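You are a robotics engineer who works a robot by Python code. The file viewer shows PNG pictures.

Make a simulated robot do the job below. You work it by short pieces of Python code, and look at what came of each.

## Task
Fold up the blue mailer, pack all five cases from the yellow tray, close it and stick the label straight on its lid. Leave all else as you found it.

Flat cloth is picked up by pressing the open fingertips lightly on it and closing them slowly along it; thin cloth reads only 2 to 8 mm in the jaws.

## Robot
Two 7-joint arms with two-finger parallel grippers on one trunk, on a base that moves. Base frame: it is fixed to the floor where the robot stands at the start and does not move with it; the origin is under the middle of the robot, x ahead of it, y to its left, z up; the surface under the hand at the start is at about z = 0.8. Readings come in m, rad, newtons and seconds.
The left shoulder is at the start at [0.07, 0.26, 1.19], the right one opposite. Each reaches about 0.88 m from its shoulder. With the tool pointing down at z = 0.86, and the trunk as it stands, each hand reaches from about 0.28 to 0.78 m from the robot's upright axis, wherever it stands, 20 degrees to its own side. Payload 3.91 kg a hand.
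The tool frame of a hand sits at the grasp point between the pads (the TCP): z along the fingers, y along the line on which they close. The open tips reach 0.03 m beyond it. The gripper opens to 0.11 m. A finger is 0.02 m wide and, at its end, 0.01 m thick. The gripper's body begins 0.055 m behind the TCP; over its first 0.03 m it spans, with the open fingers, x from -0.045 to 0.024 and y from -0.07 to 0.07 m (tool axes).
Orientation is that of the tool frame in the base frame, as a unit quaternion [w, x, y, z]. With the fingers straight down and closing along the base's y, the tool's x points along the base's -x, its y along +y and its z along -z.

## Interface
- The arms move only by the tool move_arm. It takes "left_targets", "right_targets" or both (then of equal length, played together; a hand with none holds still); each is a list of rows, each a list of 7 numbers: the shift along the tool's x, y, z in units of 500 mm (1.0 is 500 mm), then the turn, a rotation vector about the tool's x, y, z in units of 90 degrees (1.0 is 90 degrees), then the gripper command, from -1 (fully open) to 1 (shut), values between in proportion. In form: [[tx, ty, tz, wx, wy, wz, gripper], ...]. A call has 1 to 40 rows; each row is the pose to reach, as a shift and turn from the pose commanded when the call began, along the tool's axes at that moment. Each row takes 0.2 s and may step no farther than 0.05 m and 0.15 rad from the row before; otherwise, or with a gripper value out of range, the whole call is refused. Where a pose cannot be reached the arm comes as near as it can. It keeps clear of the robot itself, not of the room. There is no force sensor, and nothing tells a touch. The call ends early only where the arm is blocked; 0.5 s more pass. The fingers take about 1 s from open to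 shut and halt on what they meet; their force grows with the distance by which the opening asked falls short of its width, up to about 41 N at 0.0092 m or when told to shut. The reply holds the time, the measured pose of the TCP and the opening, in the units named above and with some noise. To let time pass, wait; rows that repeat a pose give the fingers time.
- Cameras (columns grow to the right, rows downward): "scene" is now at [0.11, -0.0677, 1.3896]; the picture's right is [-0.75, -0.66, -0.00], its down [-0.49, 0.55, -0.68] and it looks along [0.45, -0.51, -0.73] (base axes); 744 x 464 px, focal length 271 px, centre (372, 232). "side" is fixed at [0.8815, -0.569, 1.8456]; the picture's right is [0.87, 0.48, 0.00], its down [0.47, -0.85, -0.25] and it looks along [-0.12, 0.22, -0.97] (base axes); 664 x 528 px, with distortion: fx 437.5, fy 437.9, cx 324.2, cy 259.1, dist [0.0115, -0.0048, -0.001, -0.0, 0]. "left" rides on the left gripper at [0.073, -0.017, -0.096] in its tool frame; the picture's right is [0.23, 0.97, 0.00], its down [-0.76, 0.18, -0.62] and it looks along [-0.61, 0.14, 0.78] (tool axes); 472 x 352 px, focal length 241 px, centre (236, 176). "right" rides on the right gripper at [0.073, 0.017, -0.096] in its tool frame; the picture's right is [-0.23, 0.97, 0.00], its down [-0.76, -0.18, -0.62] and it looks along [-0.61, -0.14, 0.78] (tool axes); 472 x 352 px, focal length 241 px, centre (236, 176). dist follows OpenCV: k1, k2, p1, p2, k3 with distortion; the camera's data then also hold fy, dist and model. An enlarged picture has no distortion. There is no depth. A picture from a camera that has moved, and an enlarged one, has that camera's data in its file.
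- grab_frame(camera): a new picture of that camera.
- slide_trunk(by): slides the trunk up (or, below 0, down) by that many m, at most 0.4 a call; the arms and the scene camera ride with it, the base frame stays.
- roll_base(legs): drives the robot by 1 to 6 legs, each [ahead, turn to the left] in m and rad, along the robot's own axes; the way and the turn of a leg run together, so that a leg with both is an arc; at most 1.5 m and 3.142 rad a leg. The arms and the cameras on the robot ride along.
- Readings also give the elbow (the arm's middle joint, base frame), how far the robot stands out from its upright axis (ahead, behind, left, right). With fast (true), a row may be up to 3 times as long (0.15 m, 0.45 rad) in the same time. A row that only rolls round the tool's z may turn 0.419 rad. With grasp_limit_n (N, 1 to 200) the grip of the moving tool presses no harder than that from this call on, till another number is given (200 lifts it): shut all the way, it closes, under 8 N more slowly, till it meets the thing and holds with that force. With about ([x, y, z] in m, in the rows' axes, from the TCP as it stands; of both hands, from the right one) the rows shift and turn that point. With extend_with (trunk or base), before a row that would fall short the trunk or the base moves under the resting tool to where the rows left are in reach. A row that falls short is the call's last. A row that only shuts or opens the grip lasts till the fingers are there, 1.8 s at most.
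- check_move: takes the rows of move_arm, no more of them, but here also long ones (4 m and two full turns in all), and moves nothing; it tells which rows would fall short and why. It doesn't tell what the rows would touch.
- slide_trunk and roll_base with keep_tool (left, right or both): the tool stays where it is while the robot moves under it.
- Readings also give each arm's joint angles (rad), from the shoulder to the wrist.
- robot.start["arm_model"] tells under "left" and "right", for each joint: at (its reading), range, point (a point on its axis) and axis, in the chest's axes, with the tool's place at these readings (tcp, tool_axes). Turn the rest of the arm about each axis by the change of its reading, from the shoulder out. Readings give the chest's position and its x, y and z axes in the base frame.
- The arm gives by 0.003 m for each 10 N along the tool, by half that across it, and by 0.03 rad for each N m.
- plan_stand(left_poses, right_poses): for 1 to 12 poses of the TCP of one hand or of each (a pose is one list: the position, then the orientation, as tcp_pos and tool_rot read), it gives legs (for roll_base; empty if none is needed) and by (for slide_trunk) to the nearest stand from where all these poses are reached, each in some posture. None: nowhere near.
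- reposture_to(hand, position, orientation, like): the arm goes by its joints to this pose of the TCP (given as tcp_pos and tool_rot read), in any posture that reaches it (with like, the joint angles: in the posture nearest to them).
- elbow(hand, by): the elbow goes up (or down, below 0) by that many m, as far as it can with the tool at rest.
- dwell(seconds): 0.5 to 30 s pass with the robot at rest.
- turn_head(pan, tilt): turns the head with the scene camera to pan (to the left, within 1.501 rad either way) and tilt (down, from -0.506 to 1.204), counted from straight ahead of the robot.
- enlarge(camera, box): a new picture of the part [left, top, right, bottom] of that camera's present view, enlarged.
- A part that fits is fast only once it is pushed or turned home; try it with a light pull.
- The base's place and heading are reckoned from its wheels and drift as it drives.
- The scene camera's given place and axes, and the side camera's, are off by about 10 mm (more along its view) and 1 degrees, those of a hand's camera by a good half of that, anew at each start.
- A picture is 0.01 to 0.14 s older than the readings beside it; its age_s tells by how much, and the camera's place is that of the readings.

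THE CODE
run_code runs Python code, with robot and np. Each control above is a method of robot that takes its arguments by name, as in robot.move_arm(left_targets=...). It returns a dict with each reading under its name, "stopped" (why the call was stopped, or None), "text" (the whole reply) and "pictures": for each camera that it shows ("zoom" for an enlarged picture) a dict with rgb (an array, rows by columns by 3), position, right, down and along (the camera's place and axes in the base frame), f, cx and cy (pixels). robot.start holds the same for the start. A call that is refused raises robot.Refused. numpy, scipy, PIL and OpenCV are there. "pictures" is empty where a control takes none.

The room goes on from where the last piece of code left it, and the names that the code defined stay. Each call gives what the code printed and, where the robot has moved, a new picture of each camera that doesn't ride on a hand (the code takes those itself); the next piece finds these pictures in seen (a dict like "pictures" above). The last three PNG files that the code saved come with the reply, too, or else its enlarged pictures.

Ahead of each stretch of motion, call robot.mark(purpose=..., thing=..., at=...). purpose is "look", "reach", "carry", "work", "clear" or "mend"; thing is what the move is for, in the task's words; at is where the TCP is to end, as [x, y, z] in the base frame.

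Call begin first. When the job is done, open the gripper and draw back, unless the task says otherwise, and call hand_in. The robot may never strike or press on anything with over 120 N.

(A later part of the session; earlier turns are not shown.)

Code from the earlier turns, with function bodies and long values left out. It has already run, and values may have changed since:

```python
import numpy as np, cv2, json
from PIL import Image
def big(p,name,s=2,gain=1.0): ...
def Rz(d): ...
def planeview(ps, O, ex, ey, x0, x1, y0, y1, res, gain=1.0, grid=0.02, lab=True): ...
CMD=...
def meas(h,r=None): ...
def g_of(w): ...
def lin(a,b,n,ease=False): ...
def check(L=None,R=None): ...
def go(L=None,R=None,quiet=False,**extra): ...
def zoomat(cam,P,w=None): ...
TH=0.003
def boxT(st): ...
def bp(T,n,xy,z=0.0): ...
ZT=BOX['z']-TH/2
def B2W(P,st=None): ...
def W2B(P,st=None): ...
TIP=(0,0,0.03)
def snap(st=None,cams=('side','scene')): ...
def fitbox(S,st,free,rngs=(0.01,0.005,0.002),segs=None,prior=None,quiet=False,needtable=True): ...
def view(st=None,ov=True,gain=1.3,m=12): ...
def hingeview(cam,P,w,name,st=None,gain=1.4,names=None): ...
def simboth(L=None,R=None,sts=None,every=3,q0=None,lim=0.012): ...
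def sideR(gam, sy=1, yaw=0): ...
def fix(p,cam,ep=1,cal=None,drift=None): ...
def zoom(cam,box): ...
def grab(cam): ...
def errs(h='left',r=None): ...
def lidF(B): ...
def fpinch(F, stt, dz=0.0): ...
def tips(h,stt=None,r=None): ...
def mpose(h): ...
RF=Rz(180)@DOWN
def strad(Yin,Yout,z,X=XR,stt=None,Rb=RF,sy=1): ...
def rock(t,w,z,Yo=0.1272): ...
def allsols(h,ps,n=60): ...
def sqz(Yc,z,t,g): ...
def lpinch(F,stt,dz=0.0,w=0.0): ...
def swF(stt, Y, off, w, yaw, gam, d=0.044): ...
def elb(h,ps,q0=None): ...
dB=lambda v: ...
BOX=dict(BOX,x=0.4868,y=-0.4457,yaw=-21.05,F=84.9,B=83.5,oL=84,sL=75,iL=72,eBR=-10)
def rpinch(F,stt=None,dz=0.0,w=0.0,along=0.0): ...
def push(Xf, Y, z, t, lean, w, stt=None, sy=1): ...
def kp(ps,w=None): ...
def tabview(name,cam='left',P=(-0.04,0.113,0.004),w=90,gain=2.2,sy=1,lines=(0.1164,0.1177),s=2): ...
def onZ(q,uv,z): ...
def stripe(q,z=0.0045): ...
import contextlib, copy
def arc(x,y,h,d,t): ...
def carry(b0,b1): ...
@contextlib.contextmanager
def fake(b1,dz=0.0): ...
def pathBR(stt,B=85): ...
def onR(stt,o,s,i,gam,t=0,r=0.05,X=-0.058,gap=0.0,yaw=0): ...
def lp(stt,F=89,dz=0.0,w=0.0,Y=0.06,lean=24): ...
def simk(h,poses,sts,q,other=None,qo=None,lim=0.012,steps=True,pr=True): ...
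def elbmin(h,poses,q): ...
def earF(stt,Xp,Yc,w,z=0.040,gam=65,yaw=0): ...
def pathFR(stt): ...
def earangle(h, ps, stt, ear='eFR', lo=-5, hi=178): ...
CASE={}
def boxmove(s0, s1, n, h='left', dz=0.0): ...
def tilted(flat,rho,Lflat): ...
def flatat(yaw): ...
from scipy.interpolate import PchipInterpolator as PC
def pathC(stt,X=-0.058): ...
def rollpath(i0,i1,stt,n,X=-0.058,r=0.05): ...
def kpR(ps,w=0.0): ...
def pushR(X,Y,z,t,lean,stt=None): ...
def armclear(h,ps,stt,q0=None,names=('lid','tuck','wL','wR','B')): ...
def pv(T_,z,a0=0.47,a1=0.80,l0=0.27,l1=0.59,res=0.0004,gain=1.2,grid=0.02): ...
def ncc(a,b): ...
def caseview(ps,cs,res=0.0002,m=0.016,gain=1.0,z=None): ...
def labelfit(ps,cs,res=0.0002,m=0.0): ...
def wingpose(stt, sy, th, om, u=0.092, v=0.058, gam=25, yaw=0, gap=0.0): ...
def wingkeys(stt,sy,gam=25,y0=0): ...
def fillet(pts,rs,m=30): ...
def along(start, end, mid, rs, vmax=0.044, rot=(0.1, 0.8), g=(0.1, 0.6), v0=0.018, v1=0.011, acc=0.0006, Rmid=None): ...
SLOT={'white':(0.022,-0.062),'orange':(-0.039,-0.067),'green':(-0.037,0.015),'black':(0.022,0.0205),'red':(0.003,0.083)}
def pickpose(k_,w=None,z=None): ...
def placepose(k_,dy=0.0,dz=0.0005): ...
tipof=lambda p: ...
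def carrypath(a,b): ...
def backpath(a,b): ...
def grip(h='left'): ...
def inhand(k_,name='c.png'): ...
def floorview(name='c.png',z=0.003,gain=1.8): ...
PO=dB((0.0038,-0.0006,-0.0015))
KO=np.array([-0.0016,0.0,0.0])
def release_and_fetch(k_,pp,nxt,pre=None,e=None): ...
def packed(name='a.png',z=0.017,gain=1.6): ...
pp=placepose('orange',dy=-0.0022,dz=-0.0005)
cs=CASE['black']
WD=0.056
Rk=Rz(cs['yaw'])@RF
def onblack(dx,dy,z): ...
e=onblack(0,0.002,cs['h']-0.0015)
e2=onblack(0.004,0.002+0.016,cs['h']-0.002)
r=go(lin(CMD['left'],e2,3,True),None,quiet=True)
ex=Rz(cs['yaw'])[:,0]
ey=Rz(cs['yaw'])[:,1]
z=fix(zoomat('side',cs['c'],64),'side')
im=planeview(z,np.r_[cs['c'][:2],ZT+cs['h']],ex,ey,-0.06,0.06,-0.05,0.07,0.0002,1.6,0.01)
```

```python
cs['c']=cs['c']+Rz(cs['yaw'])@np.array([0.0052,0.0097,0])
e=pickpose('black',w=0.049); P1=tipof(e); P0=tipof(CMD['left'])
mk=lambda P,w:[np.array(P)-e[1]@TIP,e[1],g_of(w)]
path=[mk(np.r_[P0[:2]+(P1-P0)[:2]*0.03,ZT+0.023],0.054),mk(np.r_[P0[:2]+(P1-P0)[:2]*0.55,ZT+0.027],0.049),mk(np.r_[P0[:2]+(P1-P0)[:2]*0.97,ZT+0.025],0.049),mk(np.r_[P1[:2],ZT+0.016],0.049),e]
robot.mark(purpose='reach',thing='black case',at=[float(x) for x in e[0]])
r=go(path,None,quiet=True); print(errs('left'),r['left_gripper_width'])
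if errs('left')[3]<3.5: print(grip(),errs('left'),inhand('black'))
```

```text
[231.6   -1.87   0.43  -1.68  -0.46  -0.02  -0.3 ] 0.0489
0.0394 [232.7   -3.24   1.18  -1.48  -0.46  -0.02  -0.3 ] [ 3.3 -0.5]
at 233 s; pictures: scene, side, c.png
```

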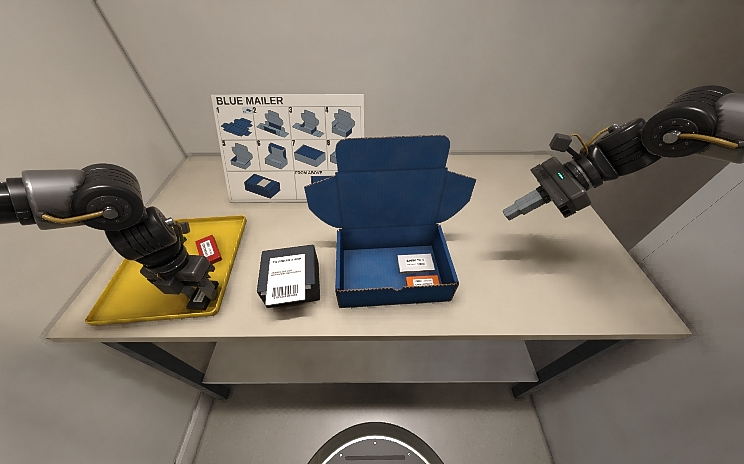

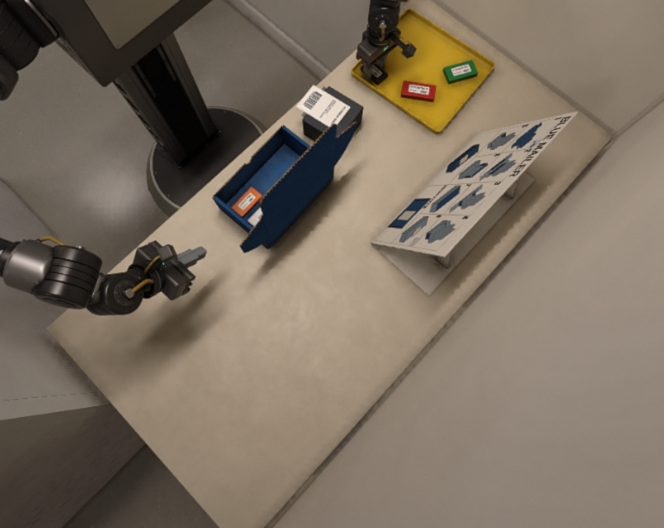

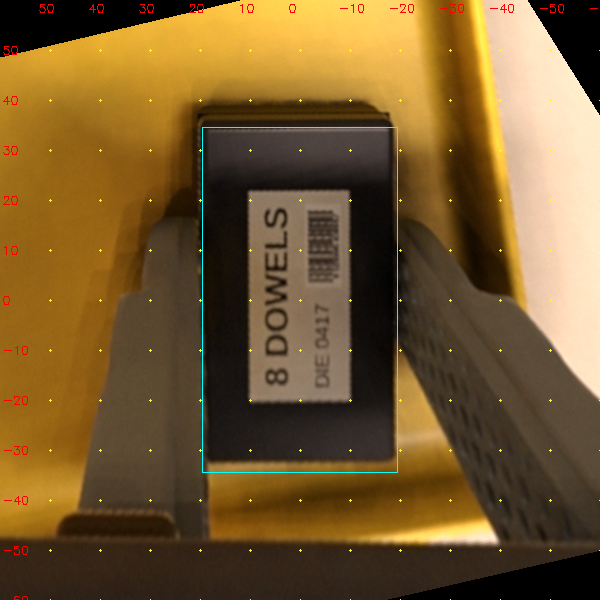

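```python
PO=dB((0.003,0.0004,-0.0015)); KO=np.array([-0.0004,0.0,0.0006]); CASE['black']['W']=0.040
pp=placepose('black',dy=-0.0009,dz=-0.0002); pp[0]=pp[0]+PO
robot.mark(purpose='carry',thing='black case',at=[float(x) for x in pp[0]])
P_=carrypath(CMD['left'],pp); simboth(P_,None,[BOX],every=4,lim=0.01)
r=go(P_,None,quiet=True); print(errs('left'),r['left_gripper_width'],np.round(W2B(tipof(meas('left'))),4),r['stopped'])
if not r['stopped']:
    r=release_and_fetch('black',pp,None)
    e=pickpose('green'); e[0]=e[0]+KO; P_=backpath(CMD['left'],e); simboth(P_,None,[BOX],every=4,lim=0.01); rc=check(P_,None)
    if 'every row is in reach' in rc['text']:
        robot.mark(purpose='reach',thing='green case',at=[float(x) for x in e[0]])
        r=go(P_,None,quiet=True); print(errs('left'),r['stopped'])
        if not r['stopped'] and errs('left')[3]<3.5: print(grip(),errs('left'),inhand('green'))
packed(z=0.017)
```

```text
0  hh 0.607  l q[ 1.8  1.  -2.1  2.  -1.2 -0.  -0.7] LWALL 0.585 {}
4  hh 0.562  l q[ 1.9  0.9 -2.   2.1 -1.4  0.1  0. ] {}
8  hh 0.479  l q[ 1.9  0.7 -1.9  2.1 -1.3  0.2  0.8] {}
12  hh 0.381  l q[ 1.8  0.4 -1.8  2.  -1.3  0.2  1.5] {}
16  hh 0.218  l q[ 1.8 -0.1 -1.8  1.5 -1.3  0.2  1.6] {}
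20  hh 0.200  l q[ 1.6 -0.1 -2.   1.3 -1.2  0.2  1.5] {'body:lid': 4.2}
21  hh 0.200  l q[ 1.6 -0.1 -2.   1.2 -1.2  0.2  1.5] {'f+:base': 0.5, 'f+:table': 3.5, 'f-:base': 0.5, 'f-:table': 3.5, 'body:B': 9.5, 'body:lid': 3.5}
[237.6   -2.26   0.17   0.62  -0.16  -0.02  -0.1 ] 0.0394 [0.0228 0.0201 0.0041] None
released black [238.4   -3.1   -1.22   1.12  -0.25   0.06  -0.1 ] 0.0451
0  hh 0.201  l q[ 1.7 -0.1 -2.1  1.3 -1.1  0.2  1.5] {'body:lid': 4.7}
4  hh 0.284  l q[ 1.9  0.1 -1.9  1.8 -1.2  0.3  1.7] {}
8  hh 0.448  l q[ 1.9  0.5 -2.   1.9 -1.2  0.2  1.4] ENV 0.043 {}
12  hh 0.595  l q[ 2.   0.7 -2.2  1.6 -1.2  0.3  0.6] {}
16  hh 0.711  l q[ 1.9  0.6 -2.5  0.9 -1.1  0.6 -0.2] LWALL 0.591 {}
20  hh 0.677  l q[ 1.6  0.6 -2.5  0.7 -0.9  0.7 -0.2] LWALL 0.615 {'f+:table': 5.8, 'f-:table': 5.8}
every row is in reach
[243.1   -1.97   0.45  -1.38  -0.38  -0.26  -0.02] None
0.0451 [244.3   -2.13   0.21  -1.58  -0.28  -0.19  -0.02] [ 1.3 -2. ]
at 244 s; pictures: scene, side, c.png, a.png
```

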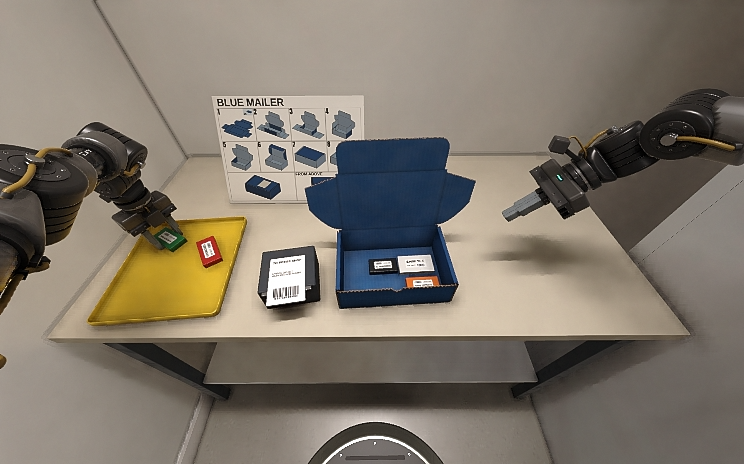

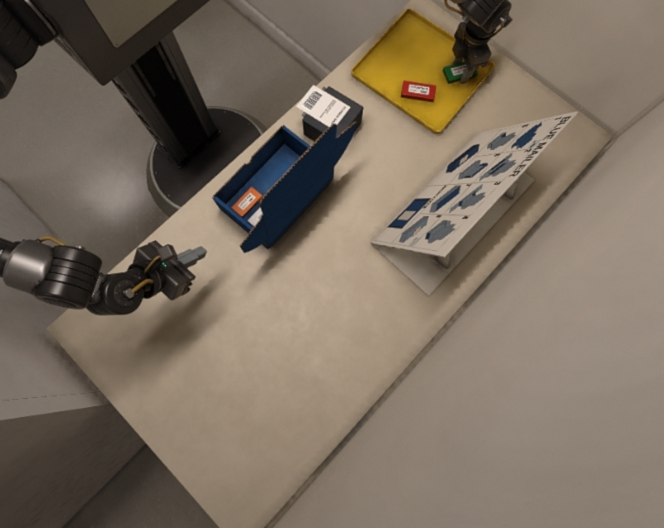

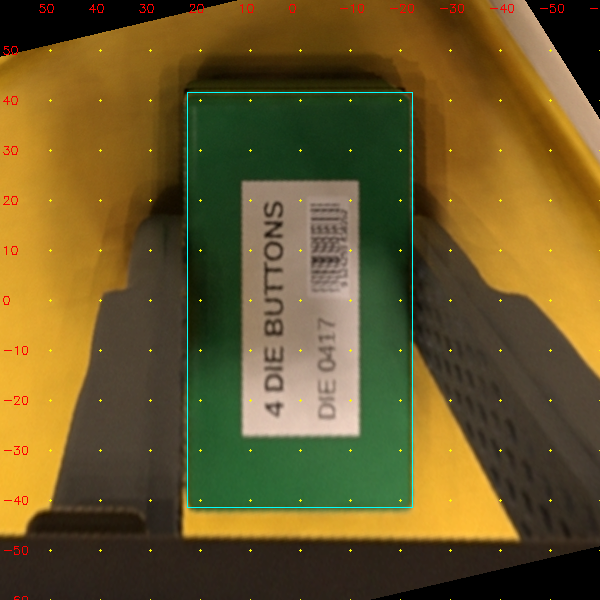

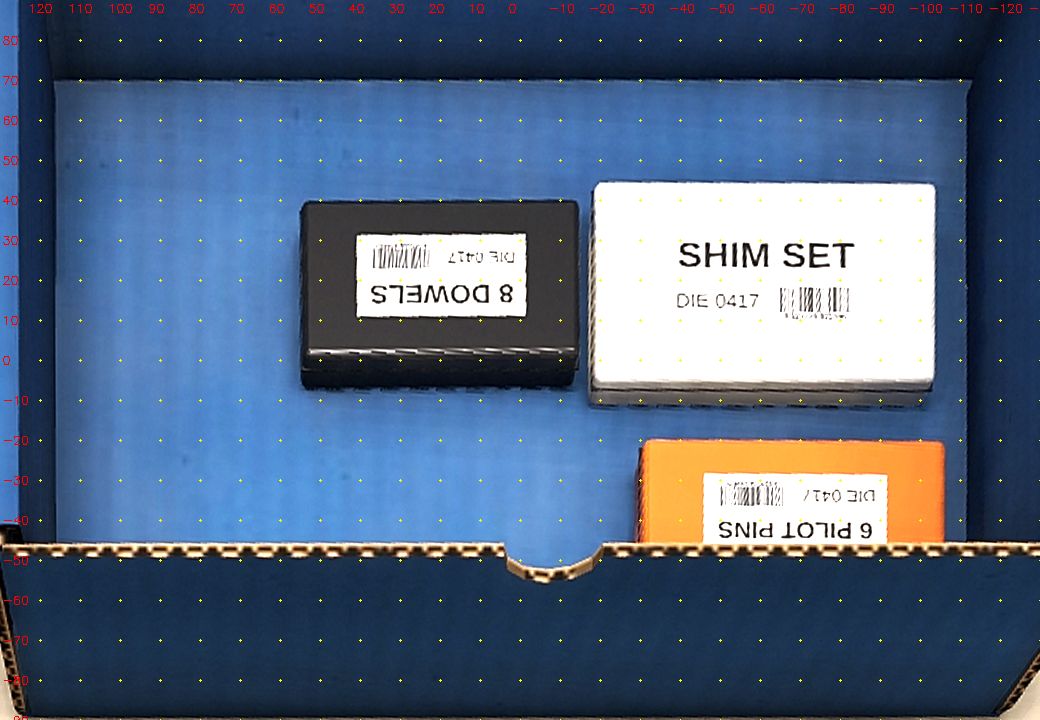

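```python
CASE['green']['W']=0.046; SLOT['green']=(-0.0355,0.0148); KO=np.array([0.0003,0.0,0.0008])
pp=placepose('green',dy=0.0017,dz=0.0002); pp[0]=pp[0]+PO
robot.mark(purpose='carry',thing='green case',at=[float(x) for x in pp[0]])
P_=carrypath(CMD['left'],pp); simboth(P_,None,[BOX],every=6,lim=0.01); rc=check(P_,None)
if 'every row is in reach' in rc['text']:
  r=go(P_,None,quiet=True); print(errs('left'),r['left_gripper_width'],np.round(W2B(tipof(meas('left'))),4),r['stopped'])
  if not r['stopped']:
    r=release_and_fetch('green',pp,None)
    e=pickpose('red'); e[0]=e[0]+KO; P_=backpath(CMD['left'],e); simboth(P_,None,[BOX],every=4,lim=0.01); rc=check(P_,None)
    if 'every row is in reach' in rc['text']:
        robot.mark(purpose='reach',thing='red case',at=[float(x) for x in e[0]])
        r=go(P_,None,quiet=True); print(errs('left'),r['stopped'],r['left_gripper_width'])
        if not r['stopped'] and errs('left')[3]<3.5: print(grip(),errs('left'),inhand('red'))
packed(z=0.018)
```

```text
0  hh 0.665  l q[ 1.6  0.6 -2.3  0.5 -1.1  0.7 -0.4] LWALL 0.615 {}
6  hh 0.608  l q[ 1.9  0.8 -1.9  1.5 -1.4  0.2  0.5] {}
12  hh 0.380  l q[ 1.8  0.4 -1.7  1.9 -1.4  0.2  1.6] {}
18  hh 0.202  l q[ 1.6 -0.1 -1.8  1.5 -1.3  0.1  1.7] {}
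21  hh 0.203  l q[ 1.6 -0.1 -1.9  1.5 -1.3  0.   1.6] {'f+:base': 0.9, 'f+:table': 3.9, 'f-:base': 0.9, 'f-:table': 3.9, 'body:F': 9.9}
every row is in reach
[249.1   -2.49   0.26   1.62  -0.32  -0.03   0.06] 0.0451 [-0.035   0.017   0.0055] None
released green [249.9   -2.41   0.38   1.72  -0.31  -0.19   0.06] 0.0514
0  hh 0.202  l q[ 1.7 -0.1 -2.   1.5 -1.1  0.1  1.7] {'f-:F': 8.4}
4  hh 0.286  l q[ 1.9  0.1 -1.9  1.8 -1.2  0.2  1.7] {}
8  hh 0.447  l q[ 1.9  0.5 -2.   1.9 -1.2  0.2  1.5] ENV 0.043 {}
12  hh 0.592  l q[ 1.9  0.7 -2.1  1.6 -1.2  0.2  1.3] {}
16  hh 0.637  l q[ 1.7  0.7 -2.2  1.3 -1.1  0.2  1.2] {}
17  hh 0.636  l q[ 1.7  0.7 -2.2  1.3 -1.1  0.2  1.2] {'f+:table': 6.0, 'f-:table': 6.0}
every row is in reach
[254.    -1.51  -0.54  -0.88  -0.2   -0.16  -0.21] None 0.1025
0.0893 [255.2   -1.75  -0.39  -0.98  -0.09  -0.21  -0.21] [-0.3 -1.4]
at 255 s; pictures: scene, side, c.png, a.png
```

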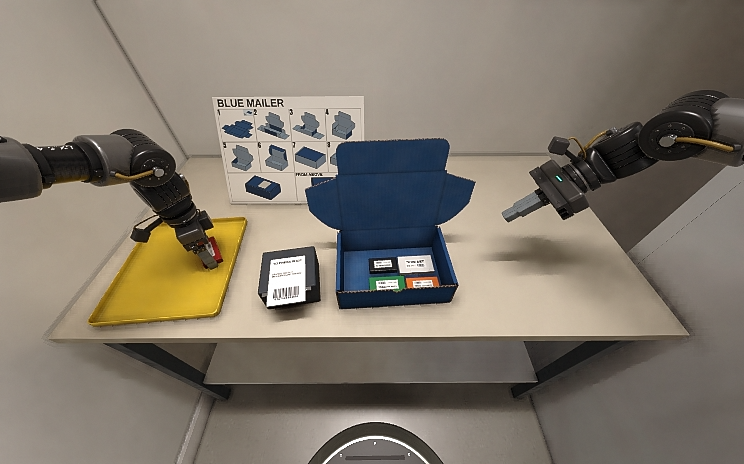

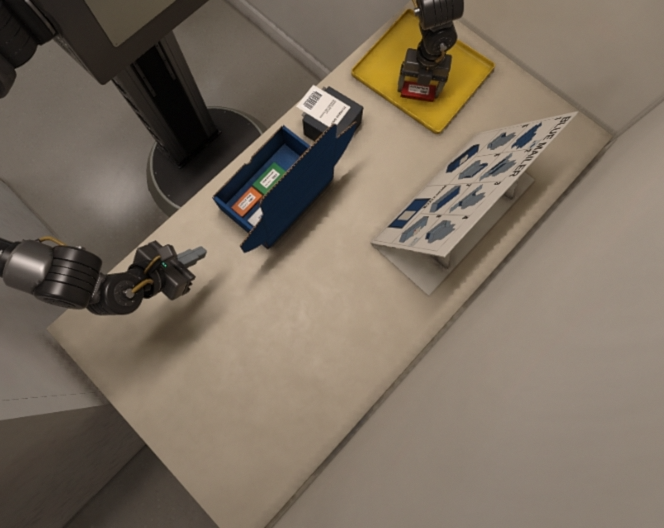

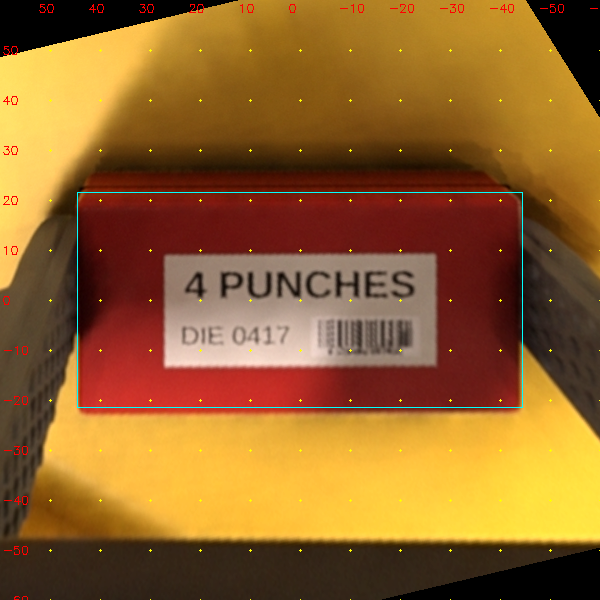

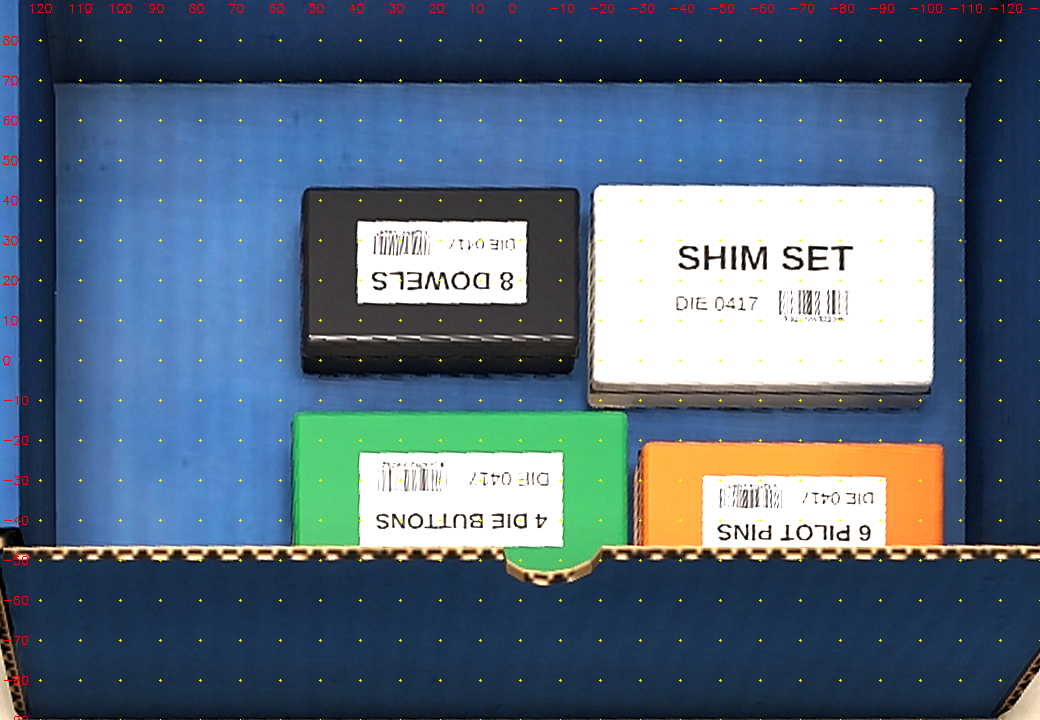

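```python
CASE['red']['L']=0.090; SLOT['red']=(0.003,0.0825)
pp=placepose('red',dy=0.002,dz=0.0003); pp[0]=pp[0]+PO
a=CMD['left']; P0=tipof(a); Pb=W2B(tipof(pp))
P_=along(a,pp,[np.r_[P0[:2],ZT+0.15],B2W((-0.015,0.21,0.15)),B2W((-0.002,Pb[1]-0.003,0.15)),B2W((Pb[0],Pb[1],0.06))],[(0.10,0.10),0.05,0.05,0.025],vmax=0.04,rot=(0.06,0.5))
simboth(P_,None,[BOX],every=3,lim=0.015); rc=check(P_,None)
robot.mark(purpose='carry',thing='red case',at=[float(x) for x in pp[0]])
if 'every row is in reach' in rc['text']:
  r=go(P_,None,quiet=True); print(errs('left'),r['left_gripper_width'],np.round(W2B(tipof(meas('left'))),4),r['stopped'])
  if not r['stopped'] and errs('left')[3]<4: r=release_and_fetch('red',pp,None)
S=snap(); st=fitbox(S,dict(BOX),['x','y','yaw','F','B','lid','wL','wR','tuck'],needtable=False); BOX.update({k_:st[k_] for k_ in('x','y','yaw','F','B','lid','wL','wR','tuck')})
floorview(z=0.019)
```

```text
0  hh 0.637  l q[ 1.7  0.7 -2.2  1.3 -1.1  0.2  1.2] {}
3  hh 0.614  l q[ 1.9  0.7 -2.1  1.5 -1.3  0.3  1.1] {}
6  hh 0.523  l q[ 2.   0.6 -2.1  1.8 -1.3  0.3  1.3] {}
9  hh 0.419  l q[ 1.9  0.4 -2.   1.9 -1.2  0.2  1.5] {}
12  hh 0.306  l q[ 1.9  0.2 -1.9  1.8 -1.2  0.3  1.6] {}
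15  hh 0.268  l q[ 1.7  0.1 -2.   1.6 -1.2  0.2  1.6] {}
18  hh 0.264  l q[ 1.6  0.  -2.   1.5 -1.1  0.1  1.6] ENV 0.045 {'f+:base': 1.0, 'f+:table': 4.0, 'f-:base': 1.0, 'f-:table': 4.0, 'body:sL': 12.6, 'body:iL': 12.5}
every row is in reach
[259.4   -2.12  -0.17   0.52  -0.16  -0.02  -0.18] 0.0893 [0.0039 0.0846 0.0045] None
released red [260.2   -3.04   0.35   1.12  -0.23  -0.1   -0.18] 0.0953
n {'F': 35, 'tuck': 55, 'wL': 25, 'eBR': 4, 'eFR': 1, 'wR': 34, 'iR': 12} med mm 0.26 {'x': 0.5586, 'y': -0.2391, 'yaw': -11.5585, 'F': 90.8676, 'B': 84.915, 'lid': 1.818, 'wL': 0.6205, 'wR': -0.8465, 'tuck': 0.8217}
at 260 s; pictures: scene, side, c.png
```

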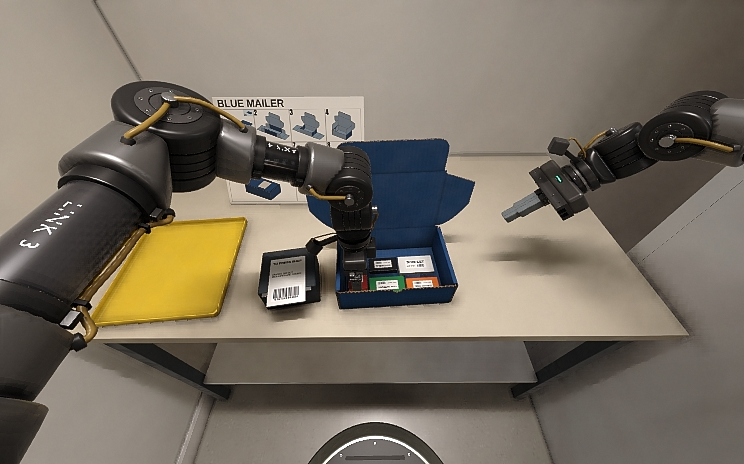

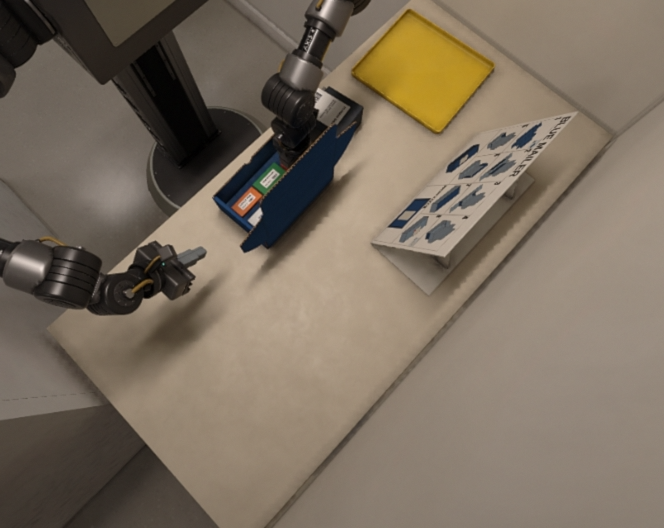

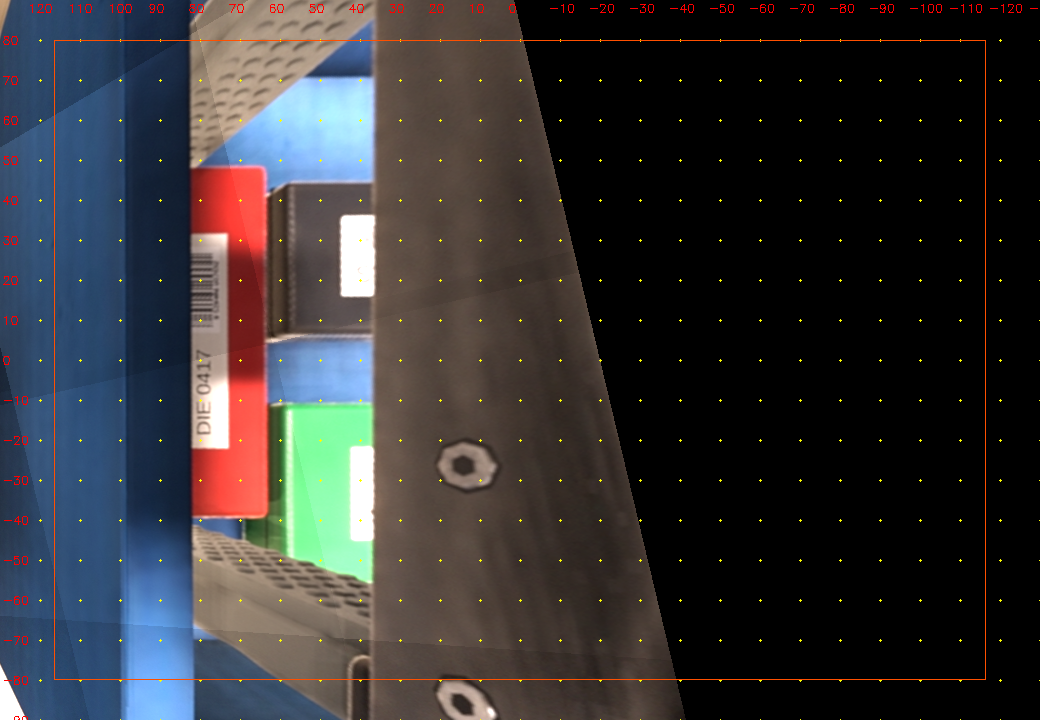

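```python
st=fitbox(S,dict(BOX,F=89,B=86.3,wL=0,wR=0,tuck=0),['x','y','yaw','lid'],needtable=False); BOX.update({k_:st[k_] for k_ in('x','y','yaw','F','B','lid','wL','wR','tuck')})
GW=46
def wingpose(stt,sy,th,om,u=0.092,v=0.058,gam=None,yaw=0,gap=0.0):
    gam=gam or GW; n='wL' if sy>0 else 'wR'; s2=dict(stt,lid=th,wL=om,wR=om); T=boxT(s2); P=bp(T,n,(0.1592+u,sy*(0.1138+v)),-TH/2-gap)[0]
    Rb=sideR(gam,sy,-sy*yaw); up=1
    if sy>0: Rb=Rb@Rz(180); up=-1
    R=Rz(stt['yaw'])@Rb; s_=-np.sign(Rb[0,1])
    return [P-R@np.array([up*0.009,s_*0.009,0.029]),R,1.0],s2
KW=np.array([(0.8,0,0),(8,10,0),(12,22,0),(13,45,0),(12,70,2),(11,88,5),(13,98,8),(28,98,8),(45,97,8)],float)
def wingpath(i0,i1,n,stt,KW_=None):
    KW_=KW if KW_ is None else KW_
    f=PC(np.arange(len(KW_)),KW_); us=np.linspace(i0,i1,120); ps=[wingpose(stt,-1,*f(u)[:2],yaw=f(u)[2])[0] for u in us]
    d=np.r_[0,np.cumsum([np.linalg.norm(b[0]-a[0]) for a,b in zip(ps,ps[1:])])]; uu=np.interp(np.linspace(0,d[-1],n+1)[1:],d,us)
    L=[wingpose(stt,1,*f(u)[:2],yaw=f(u)[2]) for u in uu]; R=[wingpose(stt,-1,*f(u)[:2],yaw=f(u)[2]) for u in uu]
    return [a for a,b in L],[a for a,b in R],[b for a,b in R]
eL=wingpose(BOX,1,0.8,0,gap=0.008)[0]; eR=wingpose(BOX,-1,0.8,0,gap=0.008)[0]; print(W2B(tipof(eL)),W2B(tipof(eR)))
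a=CMD['left']; Pa=W2B(tipof(a))
PL=along(a,eL,[B2W((Pa[0]-0.003,Pa[1]+0.002,0.135)),B2W((0.03,0.225,0.165)),B2W((0.135,0.228,0.172))],[(0.05,0.07),0.04,0.03],vmax=0.04,rot=(0.25,0.7),g=(0.12,0.5))
PR=along(CMD['right'],eR,[B2W((0.135,-0.228,0.172))],[0.035],vmax=0.03,rot=(0,1)); print(len(PL),len(PR))
PR=[CMD['right']]*(len(PL)-len(PR))+PR
q=simboth(PL,PR,[BOX],every=1,lim=0.02); rc=check(PL,PR)
C0=copy.deepcopy(CMD); CMD['left']=eL; CMD['right']=eR
WL,WR,WS=wingpath(0,8,16,BOX); simboth(WL,WR,WS,every=2,lim=0.014,q0=q); CMD.update(C0)
```

```text
n {'F': 36, 'tuck': 58, 'wL': 26, 'eBR': 3, 'eFR': 1, 'wR': 36, 'iR': 4} med mm 0.34 {'x': 0.5611, 'y': -0.24, 'yaw': -11.3629, 'lid': 0.8088}
[0.1096 0.1779 0.164 ] [ 0.1096 -0.1779  0.164 ]
14 6
0  hh 0.267  l q[ 1.7  0.  -2.   1.6 -1.1  0.1  1.6] {'f+:B': 16.1, 'f+:lid': 17.2} r q[ 1.8  0.9 -2.   1.6 -0.8  0.8 -2.3] WALL -0.677 {}
1  hh 0.269  l q[ 1.7  0.1 -2.   1.6 -1.2  0.1  1.6] {} r q[ 1.8  0.9 -2.   1.6 -0.8  0.8 -2.3] WALL -0.677 {}
2  hh 0.271  l q[ 1.8  0.1 -1.9  1.6 -1.2  0.2  1.6] {} r q[ 1.8  0.9 -2.   1.6 -0.8  0.8 -2.3] WALL -0.677 {}
3  hh 0.301  l q[ 1.8  0.2 -1.9  1.7 -1.2  0.2  1.6] {} r q[ 1.8  0.9 -2.   1.6 -0.8  0.8 -2.3] WALL -0.677 {}
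4  hh 0.340  l q[ 1.8  0.4 -1.8  1.8 -1.1  0.2  1.5] {} r q[ 1.8  0.9 -2.   1.6 -0.8  0.8 -2.3] WALL -0.677 {}
5  hh 0.373  l q[ 1.8  0.5 -1.8  1.9 -1.   0.2  1.4] {} r q[ 1.8  0.9 -2.   1.6 -0.8  0.8 -2.3] WALL -0.677 {}
6  hh 0.399  l q[ 1.8  0.7 -1.8  1.9 -0.9  0.3  1.3] {} r q[ 1.8  0.9 -2.   1.6 -0.8  0.8 -2.3] WALL -0.677 {}
7  hh 0.426  l q[ 1.7  0.8 -1.8  1.9 -0.8  0.3  1.2] {} r q[ 1.8  0.9 -2.   1.6 -0.8  0.8 -2.3] WALL -0.677 {}
8  hh 0.444  l q[ 1.7  0.9 -1.8  1.7 -0.8  0.5  1.1] {} r q[ 1.8  0.9 -2.   1.5 -0.8  0.8 -2.3] WALL -0.660 {}
9  hh 0.444  l q[ 1.7  0.8 -1.8  1.6 -0.8  0.5  1.1] {} r q[ 1.8  0.8 -2.1  1.3 -0.8  0.9 -2.4] {}
10  hh 0.439  l q[ 1.7  0.7 -1.8  1.4 -0.8  0.6  1. ] {} r q[ 1.8  0.7 -2.1  1.2 -0.8  1.  -2.4] {}
11  hh 0.399  l q[ 1.7  0.7 -1.8  1.4 -0.8  0.6  1. ] {} r q[ 1.8  0.6 -2.1  1.1 -0.7  0.9 -2.4] {}
12  hh 0.365  l q[ 1.7  0.7 -1.8  1.5 -0.8  0.6  1.1] {'f-:wL': 12.6} r q[ 1.8  0.7 -2.   1.2 -0.7  0.9 -2.3] {'f-:wR': 13.1}
13  hh 0.341  l q[ 1.7  0.7 -1.8  1.5 -0.8  0.5  1.1] {'f+:wL': 16.4, 'f-:wL': 6.4} r q[ 1.8  0.7 -2.   1.3 -0.7  0.8 -2.3] {'f+:wR': 16.4, 'f-:wR': 6.4}
every row is in reach
0  hh 0.341  l q[ 1.7  0.7 -1.8  1.6 -0.8  0.5  1.1] {'f+:wL': 8.9, 'f-:wL': -1.1} r q[ 1.8  0.7 -2.   1.4 -0.7  0.8 -2.3] {'f+:wR': 8.9, 'f-:wR': -1.1}
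2  hh 0.337  l q[ 1.6  0.7 -1.7  1.7 -0.7  0.4  1.2] {'f+:wL': 8.1, 'f-:wL': -1.4} r q[ 1.8  0.8 -2.   1.5 -0.7  0.7 -2.2] {'f+:wR': 8.1, 'f-:wR': -1.4}
4  hh 0.320  l q[ 1.6  0.8 -1.7  1.8 -0.7  0.4  1.2] {'f+:wL': 6.3, 'f-:wL': -1.4} r q[ 1.7  0.8 -1.9  1.6 -0.7  0.6 -2.2] {'f+:wR': 6.3, 'f-:wR': -1.4}
6  hh 0.287  l q[ 1.6  0.7 -1.7  1.8 -0.7  0.3  1.2] {'f+:wL': 3.2, 'f-:wL': -1.3} r q[ 1.7  0.8 -1.9  1.7 -0.7  0.6 -2.1] {'f+:wR': 3.2, 'f-:wR': -1.3}
8  hh 0.242  l q[ 1.6  0.7 -1.7  1.8 -0.7  0.3  1.2] {'f+:wL': -0.7, 'f-:wL': -1.5} r q[ 1.7  0.8 -1.9  1.7 -0.7  0.6 -2.1] {'f+:wR': -0.7, 'f-:wR': -1.5}
10  hh 0.207  l q[ 1.6  0.6 -1.7  1.8 -0.7  0.4  1.2] {'f+:wL': -1.5, 'f-:wL': -1.5} r q[ 1.7  0.7 -1.9  1.7 -0.7  0.6 -2.2] {'f+:wR': -1.5, 'f-:wR': -1.5, 'cam:tuck': 12.7}
12  hh 0.207  l q[ 1.6  0.7 -1.7  1.8 -0.7  0.3  1.2] {'f+:wL': -1.4, 'f-:wL': -1.5} r q[ 1.7  0.8 -1.9  1.7 -0.7  0.6 -2.2] {'f+:wR': -1.4, 'f-:wR': -1.5}
14  hh 0.208  l q[ 1.5  0.7 -1.8  1.9 -0.7  0.3  1.2] ENV 0.050 {'f+:wL': -1.4, 'f-:wL': -1.4} r q[ 1.7  0.8 -1.9  1.8 -0.7  0.5 -2.2] {'f+:wR': -1.4, 'f-:wR': -1.4}
15  hh 0.209  l q[ 1.5  0.7 -1.8  1.9 -0.7  0.2  1.2] ENV 0.039 {'f+:wL': -1.5, 'f-:wL': -1.5} r q[ 1.6  0.8 -1.9  1.8 -0.7  0.5 -2.2] {'f+:wR': -1.5, 'f-:wR': -1.5}
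at 260 s; pictures: scene, side
```

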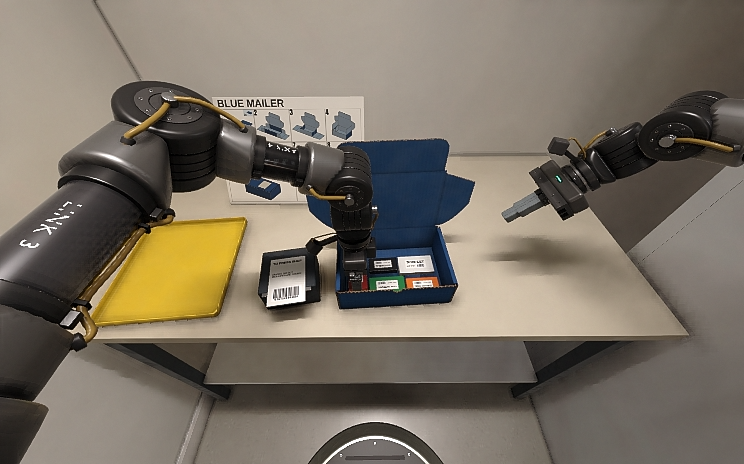

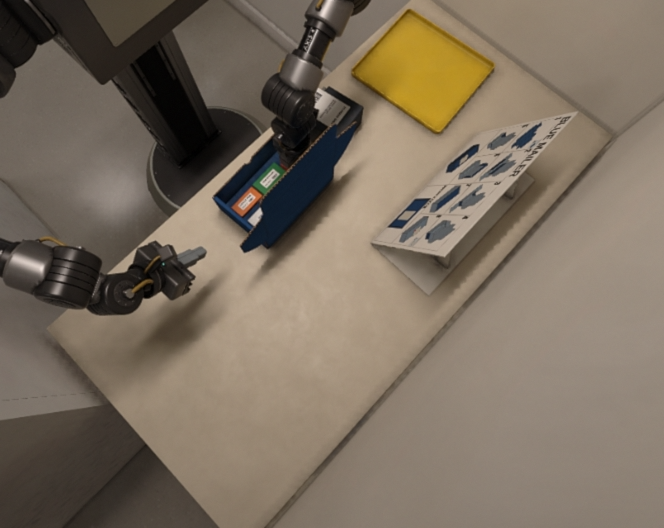

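```python
OL=dB((0.0027,0.0,-0.001)); OR_=dB((0.001,0.0005,0.0))
sh=lambda P,o,ramp=False:[[p[0]+o*(min(1,(i+1)/max(1,len(P)-2)) if ramp else 1),p[1],p[2]] for i,p in enumerate(P)]
PL=along(a,sh([eL],OL)[0],[B2W((Pa[0]-0.003,Pa[1]+0.002,0.135)),B2W((0.03,0.225,0.165)),B2W((0.138,0.228,0.172))],[(0.05,0.07),0.04,0.03],vmax=0.04,rot=(0.25,0.7),g=(0.12,0.5))
PR=along(CMD['right'],sh([eR],OR_)[0],[B2W((0.135,-0.228,0.172))],[0.035],vmax=0.03,rot=(0,1)); PR=[CMD['right']]*(len(PL)-len(PR))+PR
robot.mark(purpose='reach',thing='blue mailer lid wings',at=[float(x) for x in PL[-1][0]])
r=go(PL,PR,quiet=True); print(errs('left'),errs('right'),np.round(W2B(tipof(meas('left'))),4),np.round(W2B(tipof(meas('right'))),4),r['left_gripper_width'])
S=snap(); st=fitbox(S,dict(BOX),['x','y','yaw','lid','wL','wR'],needtable=False)
packed(z=0.018); hingeview('side',B2W((0.03,0,0.1)),230,'b.png',st,1.4,['base','wL','wR'])
```

```text
[263.7   -1.56  -0.63   0.54  -0.15  -0.13   0.03] [263.7   -1.3   -1.    -1.16   0.59   0.1   -0.  ] [0.1108 0.1772 0.1636] [ 0.1093 -0.1782  0.1631] 0.0002
n {'F': 33, 'tuck': 61, 'wL': 29, 'iL': 3, 'eBR': 4, 'wR': 26, 'iR': 9, 'eFL': 5} med mm 0.34 {'x': 0.5614, 'y': -0.2384, 'yaw': -11.7844, 'lid': 0.9021, 'wL': 1.3215, 'wR': -2.1805}
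at 264 s; pictures: scene, side, a.png, b.png
```

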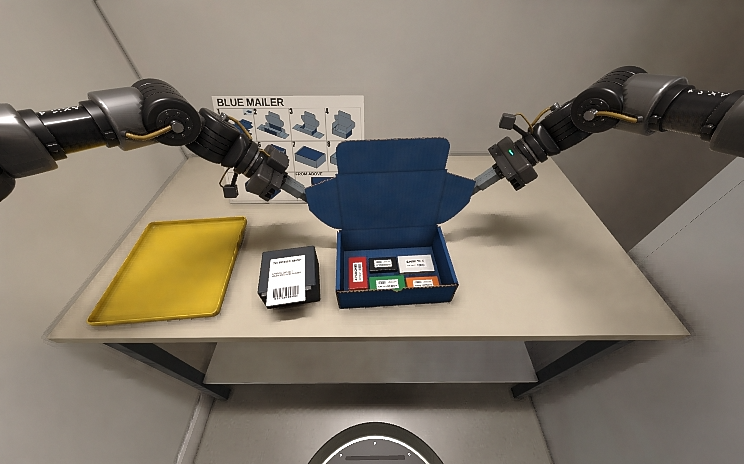

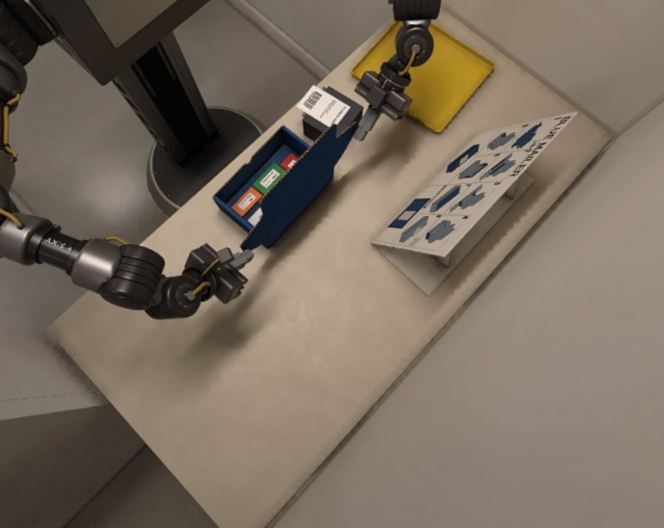

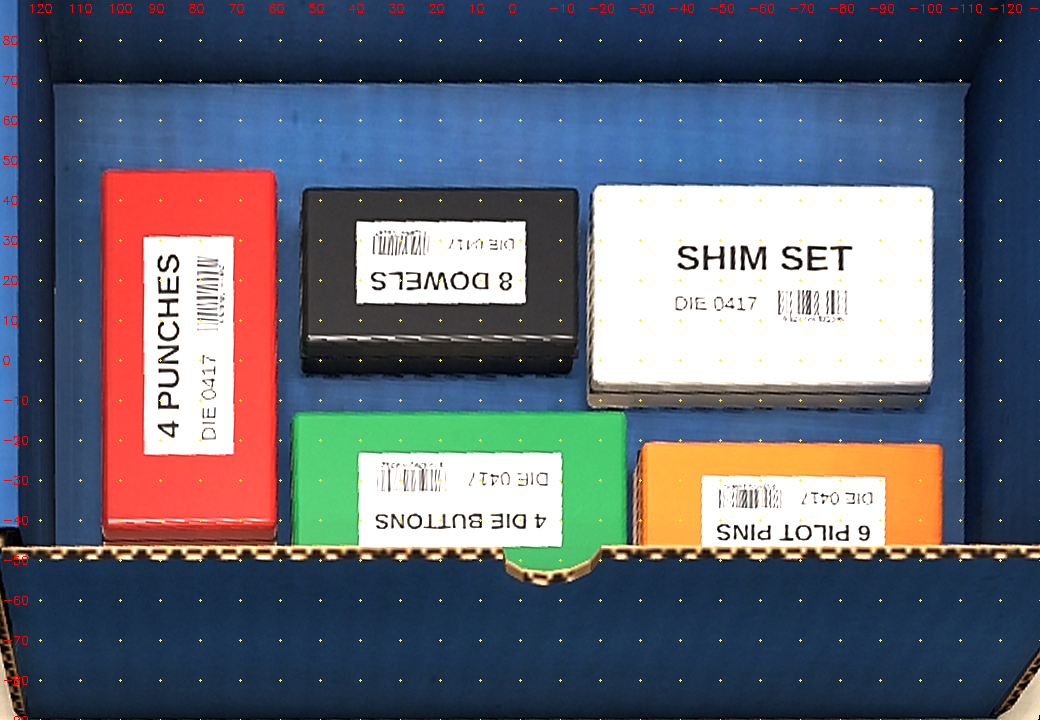

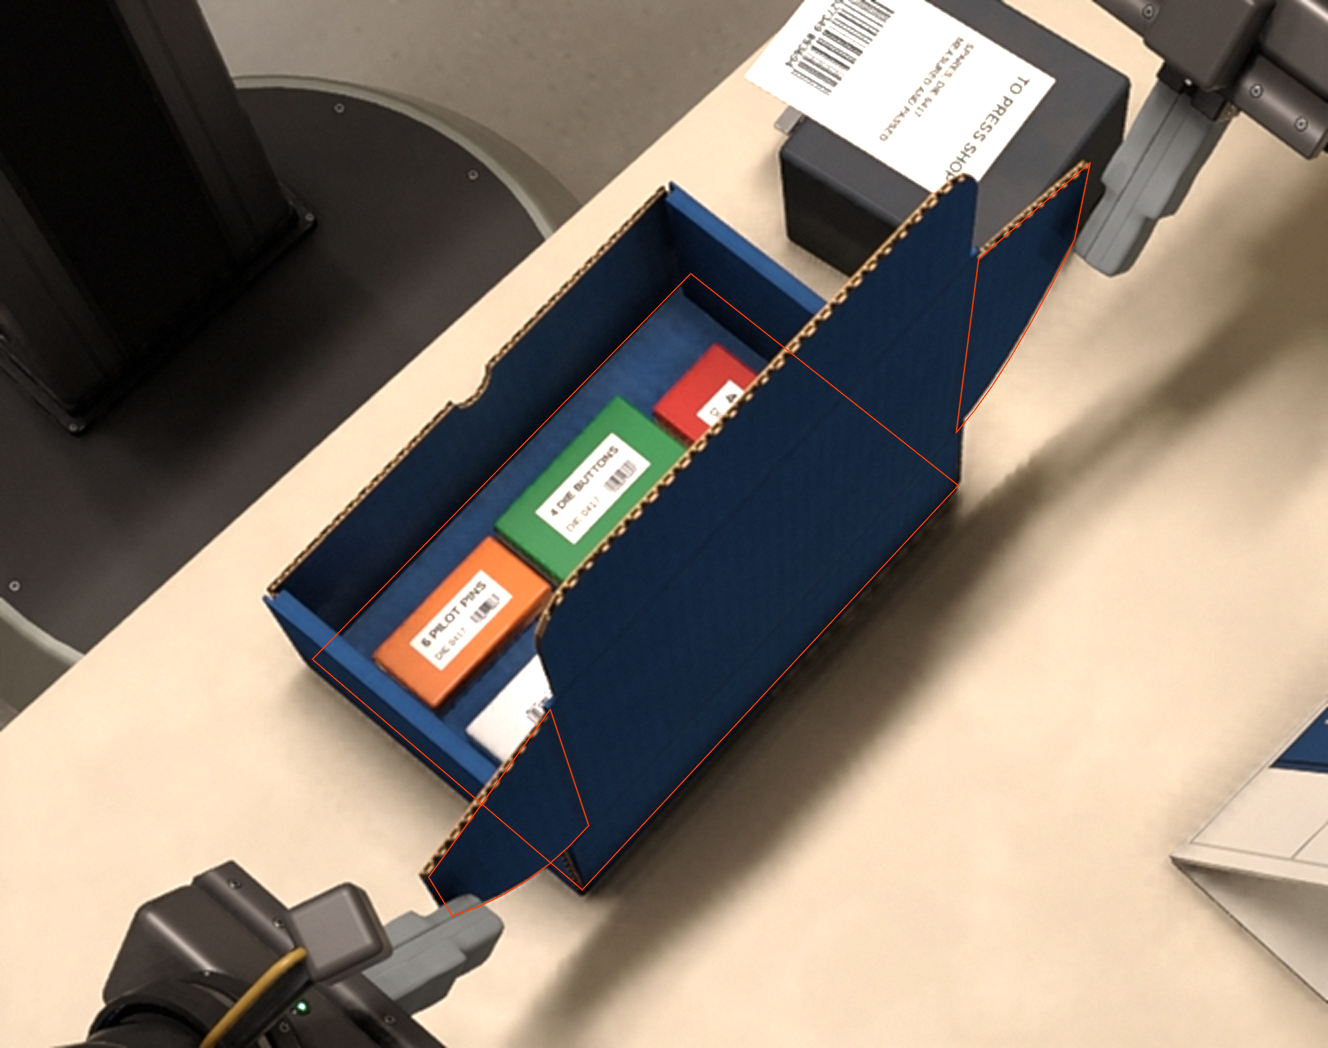

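```python
wingpose.__defaults__=(0.092,0.055,None,0,0.0)
WL,WR,WS=wingpath(0,3,5,BOX); sL_=wingpose(BOX,1,0.8,0,gap=0.001)[0]; sR_=wingpose(BOX,-1,0.8,0,gap=0.001)[0]
OL=dB((0.002,0.0005,-0.0007)); OR_=dB((0.001,0.0007,0.0005))
robot.mark(purpose='work',thing='blue mailer lid wings',at=[float(x) for x in WL[-1][0]])
r=go(sh([sL_]+WL,OL),sh([sR_]+WR,OR_),quiet=True); print(errs('left'),errs('right'))
S=snap(WS[-1]); st=fitbox(S,dict(WS[-1]),['x','y','yaw','B','lid','wL','wR'],rngs=(0.02,0.01,0.005,0.002),needtable=False)
view(st)
```

```text
[265.2   -2.7    2.01   0.58  -0.15  -0.13   0.03] [265.2   -1.25  -2.03  -0.92   0.37   0.    -0.04]
n {'F': 13, 'tuck': 5, 'wL': 14, 'eFR': 1, 'wR': 9, 'eBL': 5, 'eFL': 9, 'iL': 11, 'eBR': 2, 'iR': 6} med mm 0.64 {'x': 0.569, 'y': -0.2396, 'yaw': -12.4258, 'B': 104.2407, 'lid': -10.3097, 'wL': 35.3961, 'wR': 43.787}
at 265 s; pictures: scene, side, a.png, b.png
```

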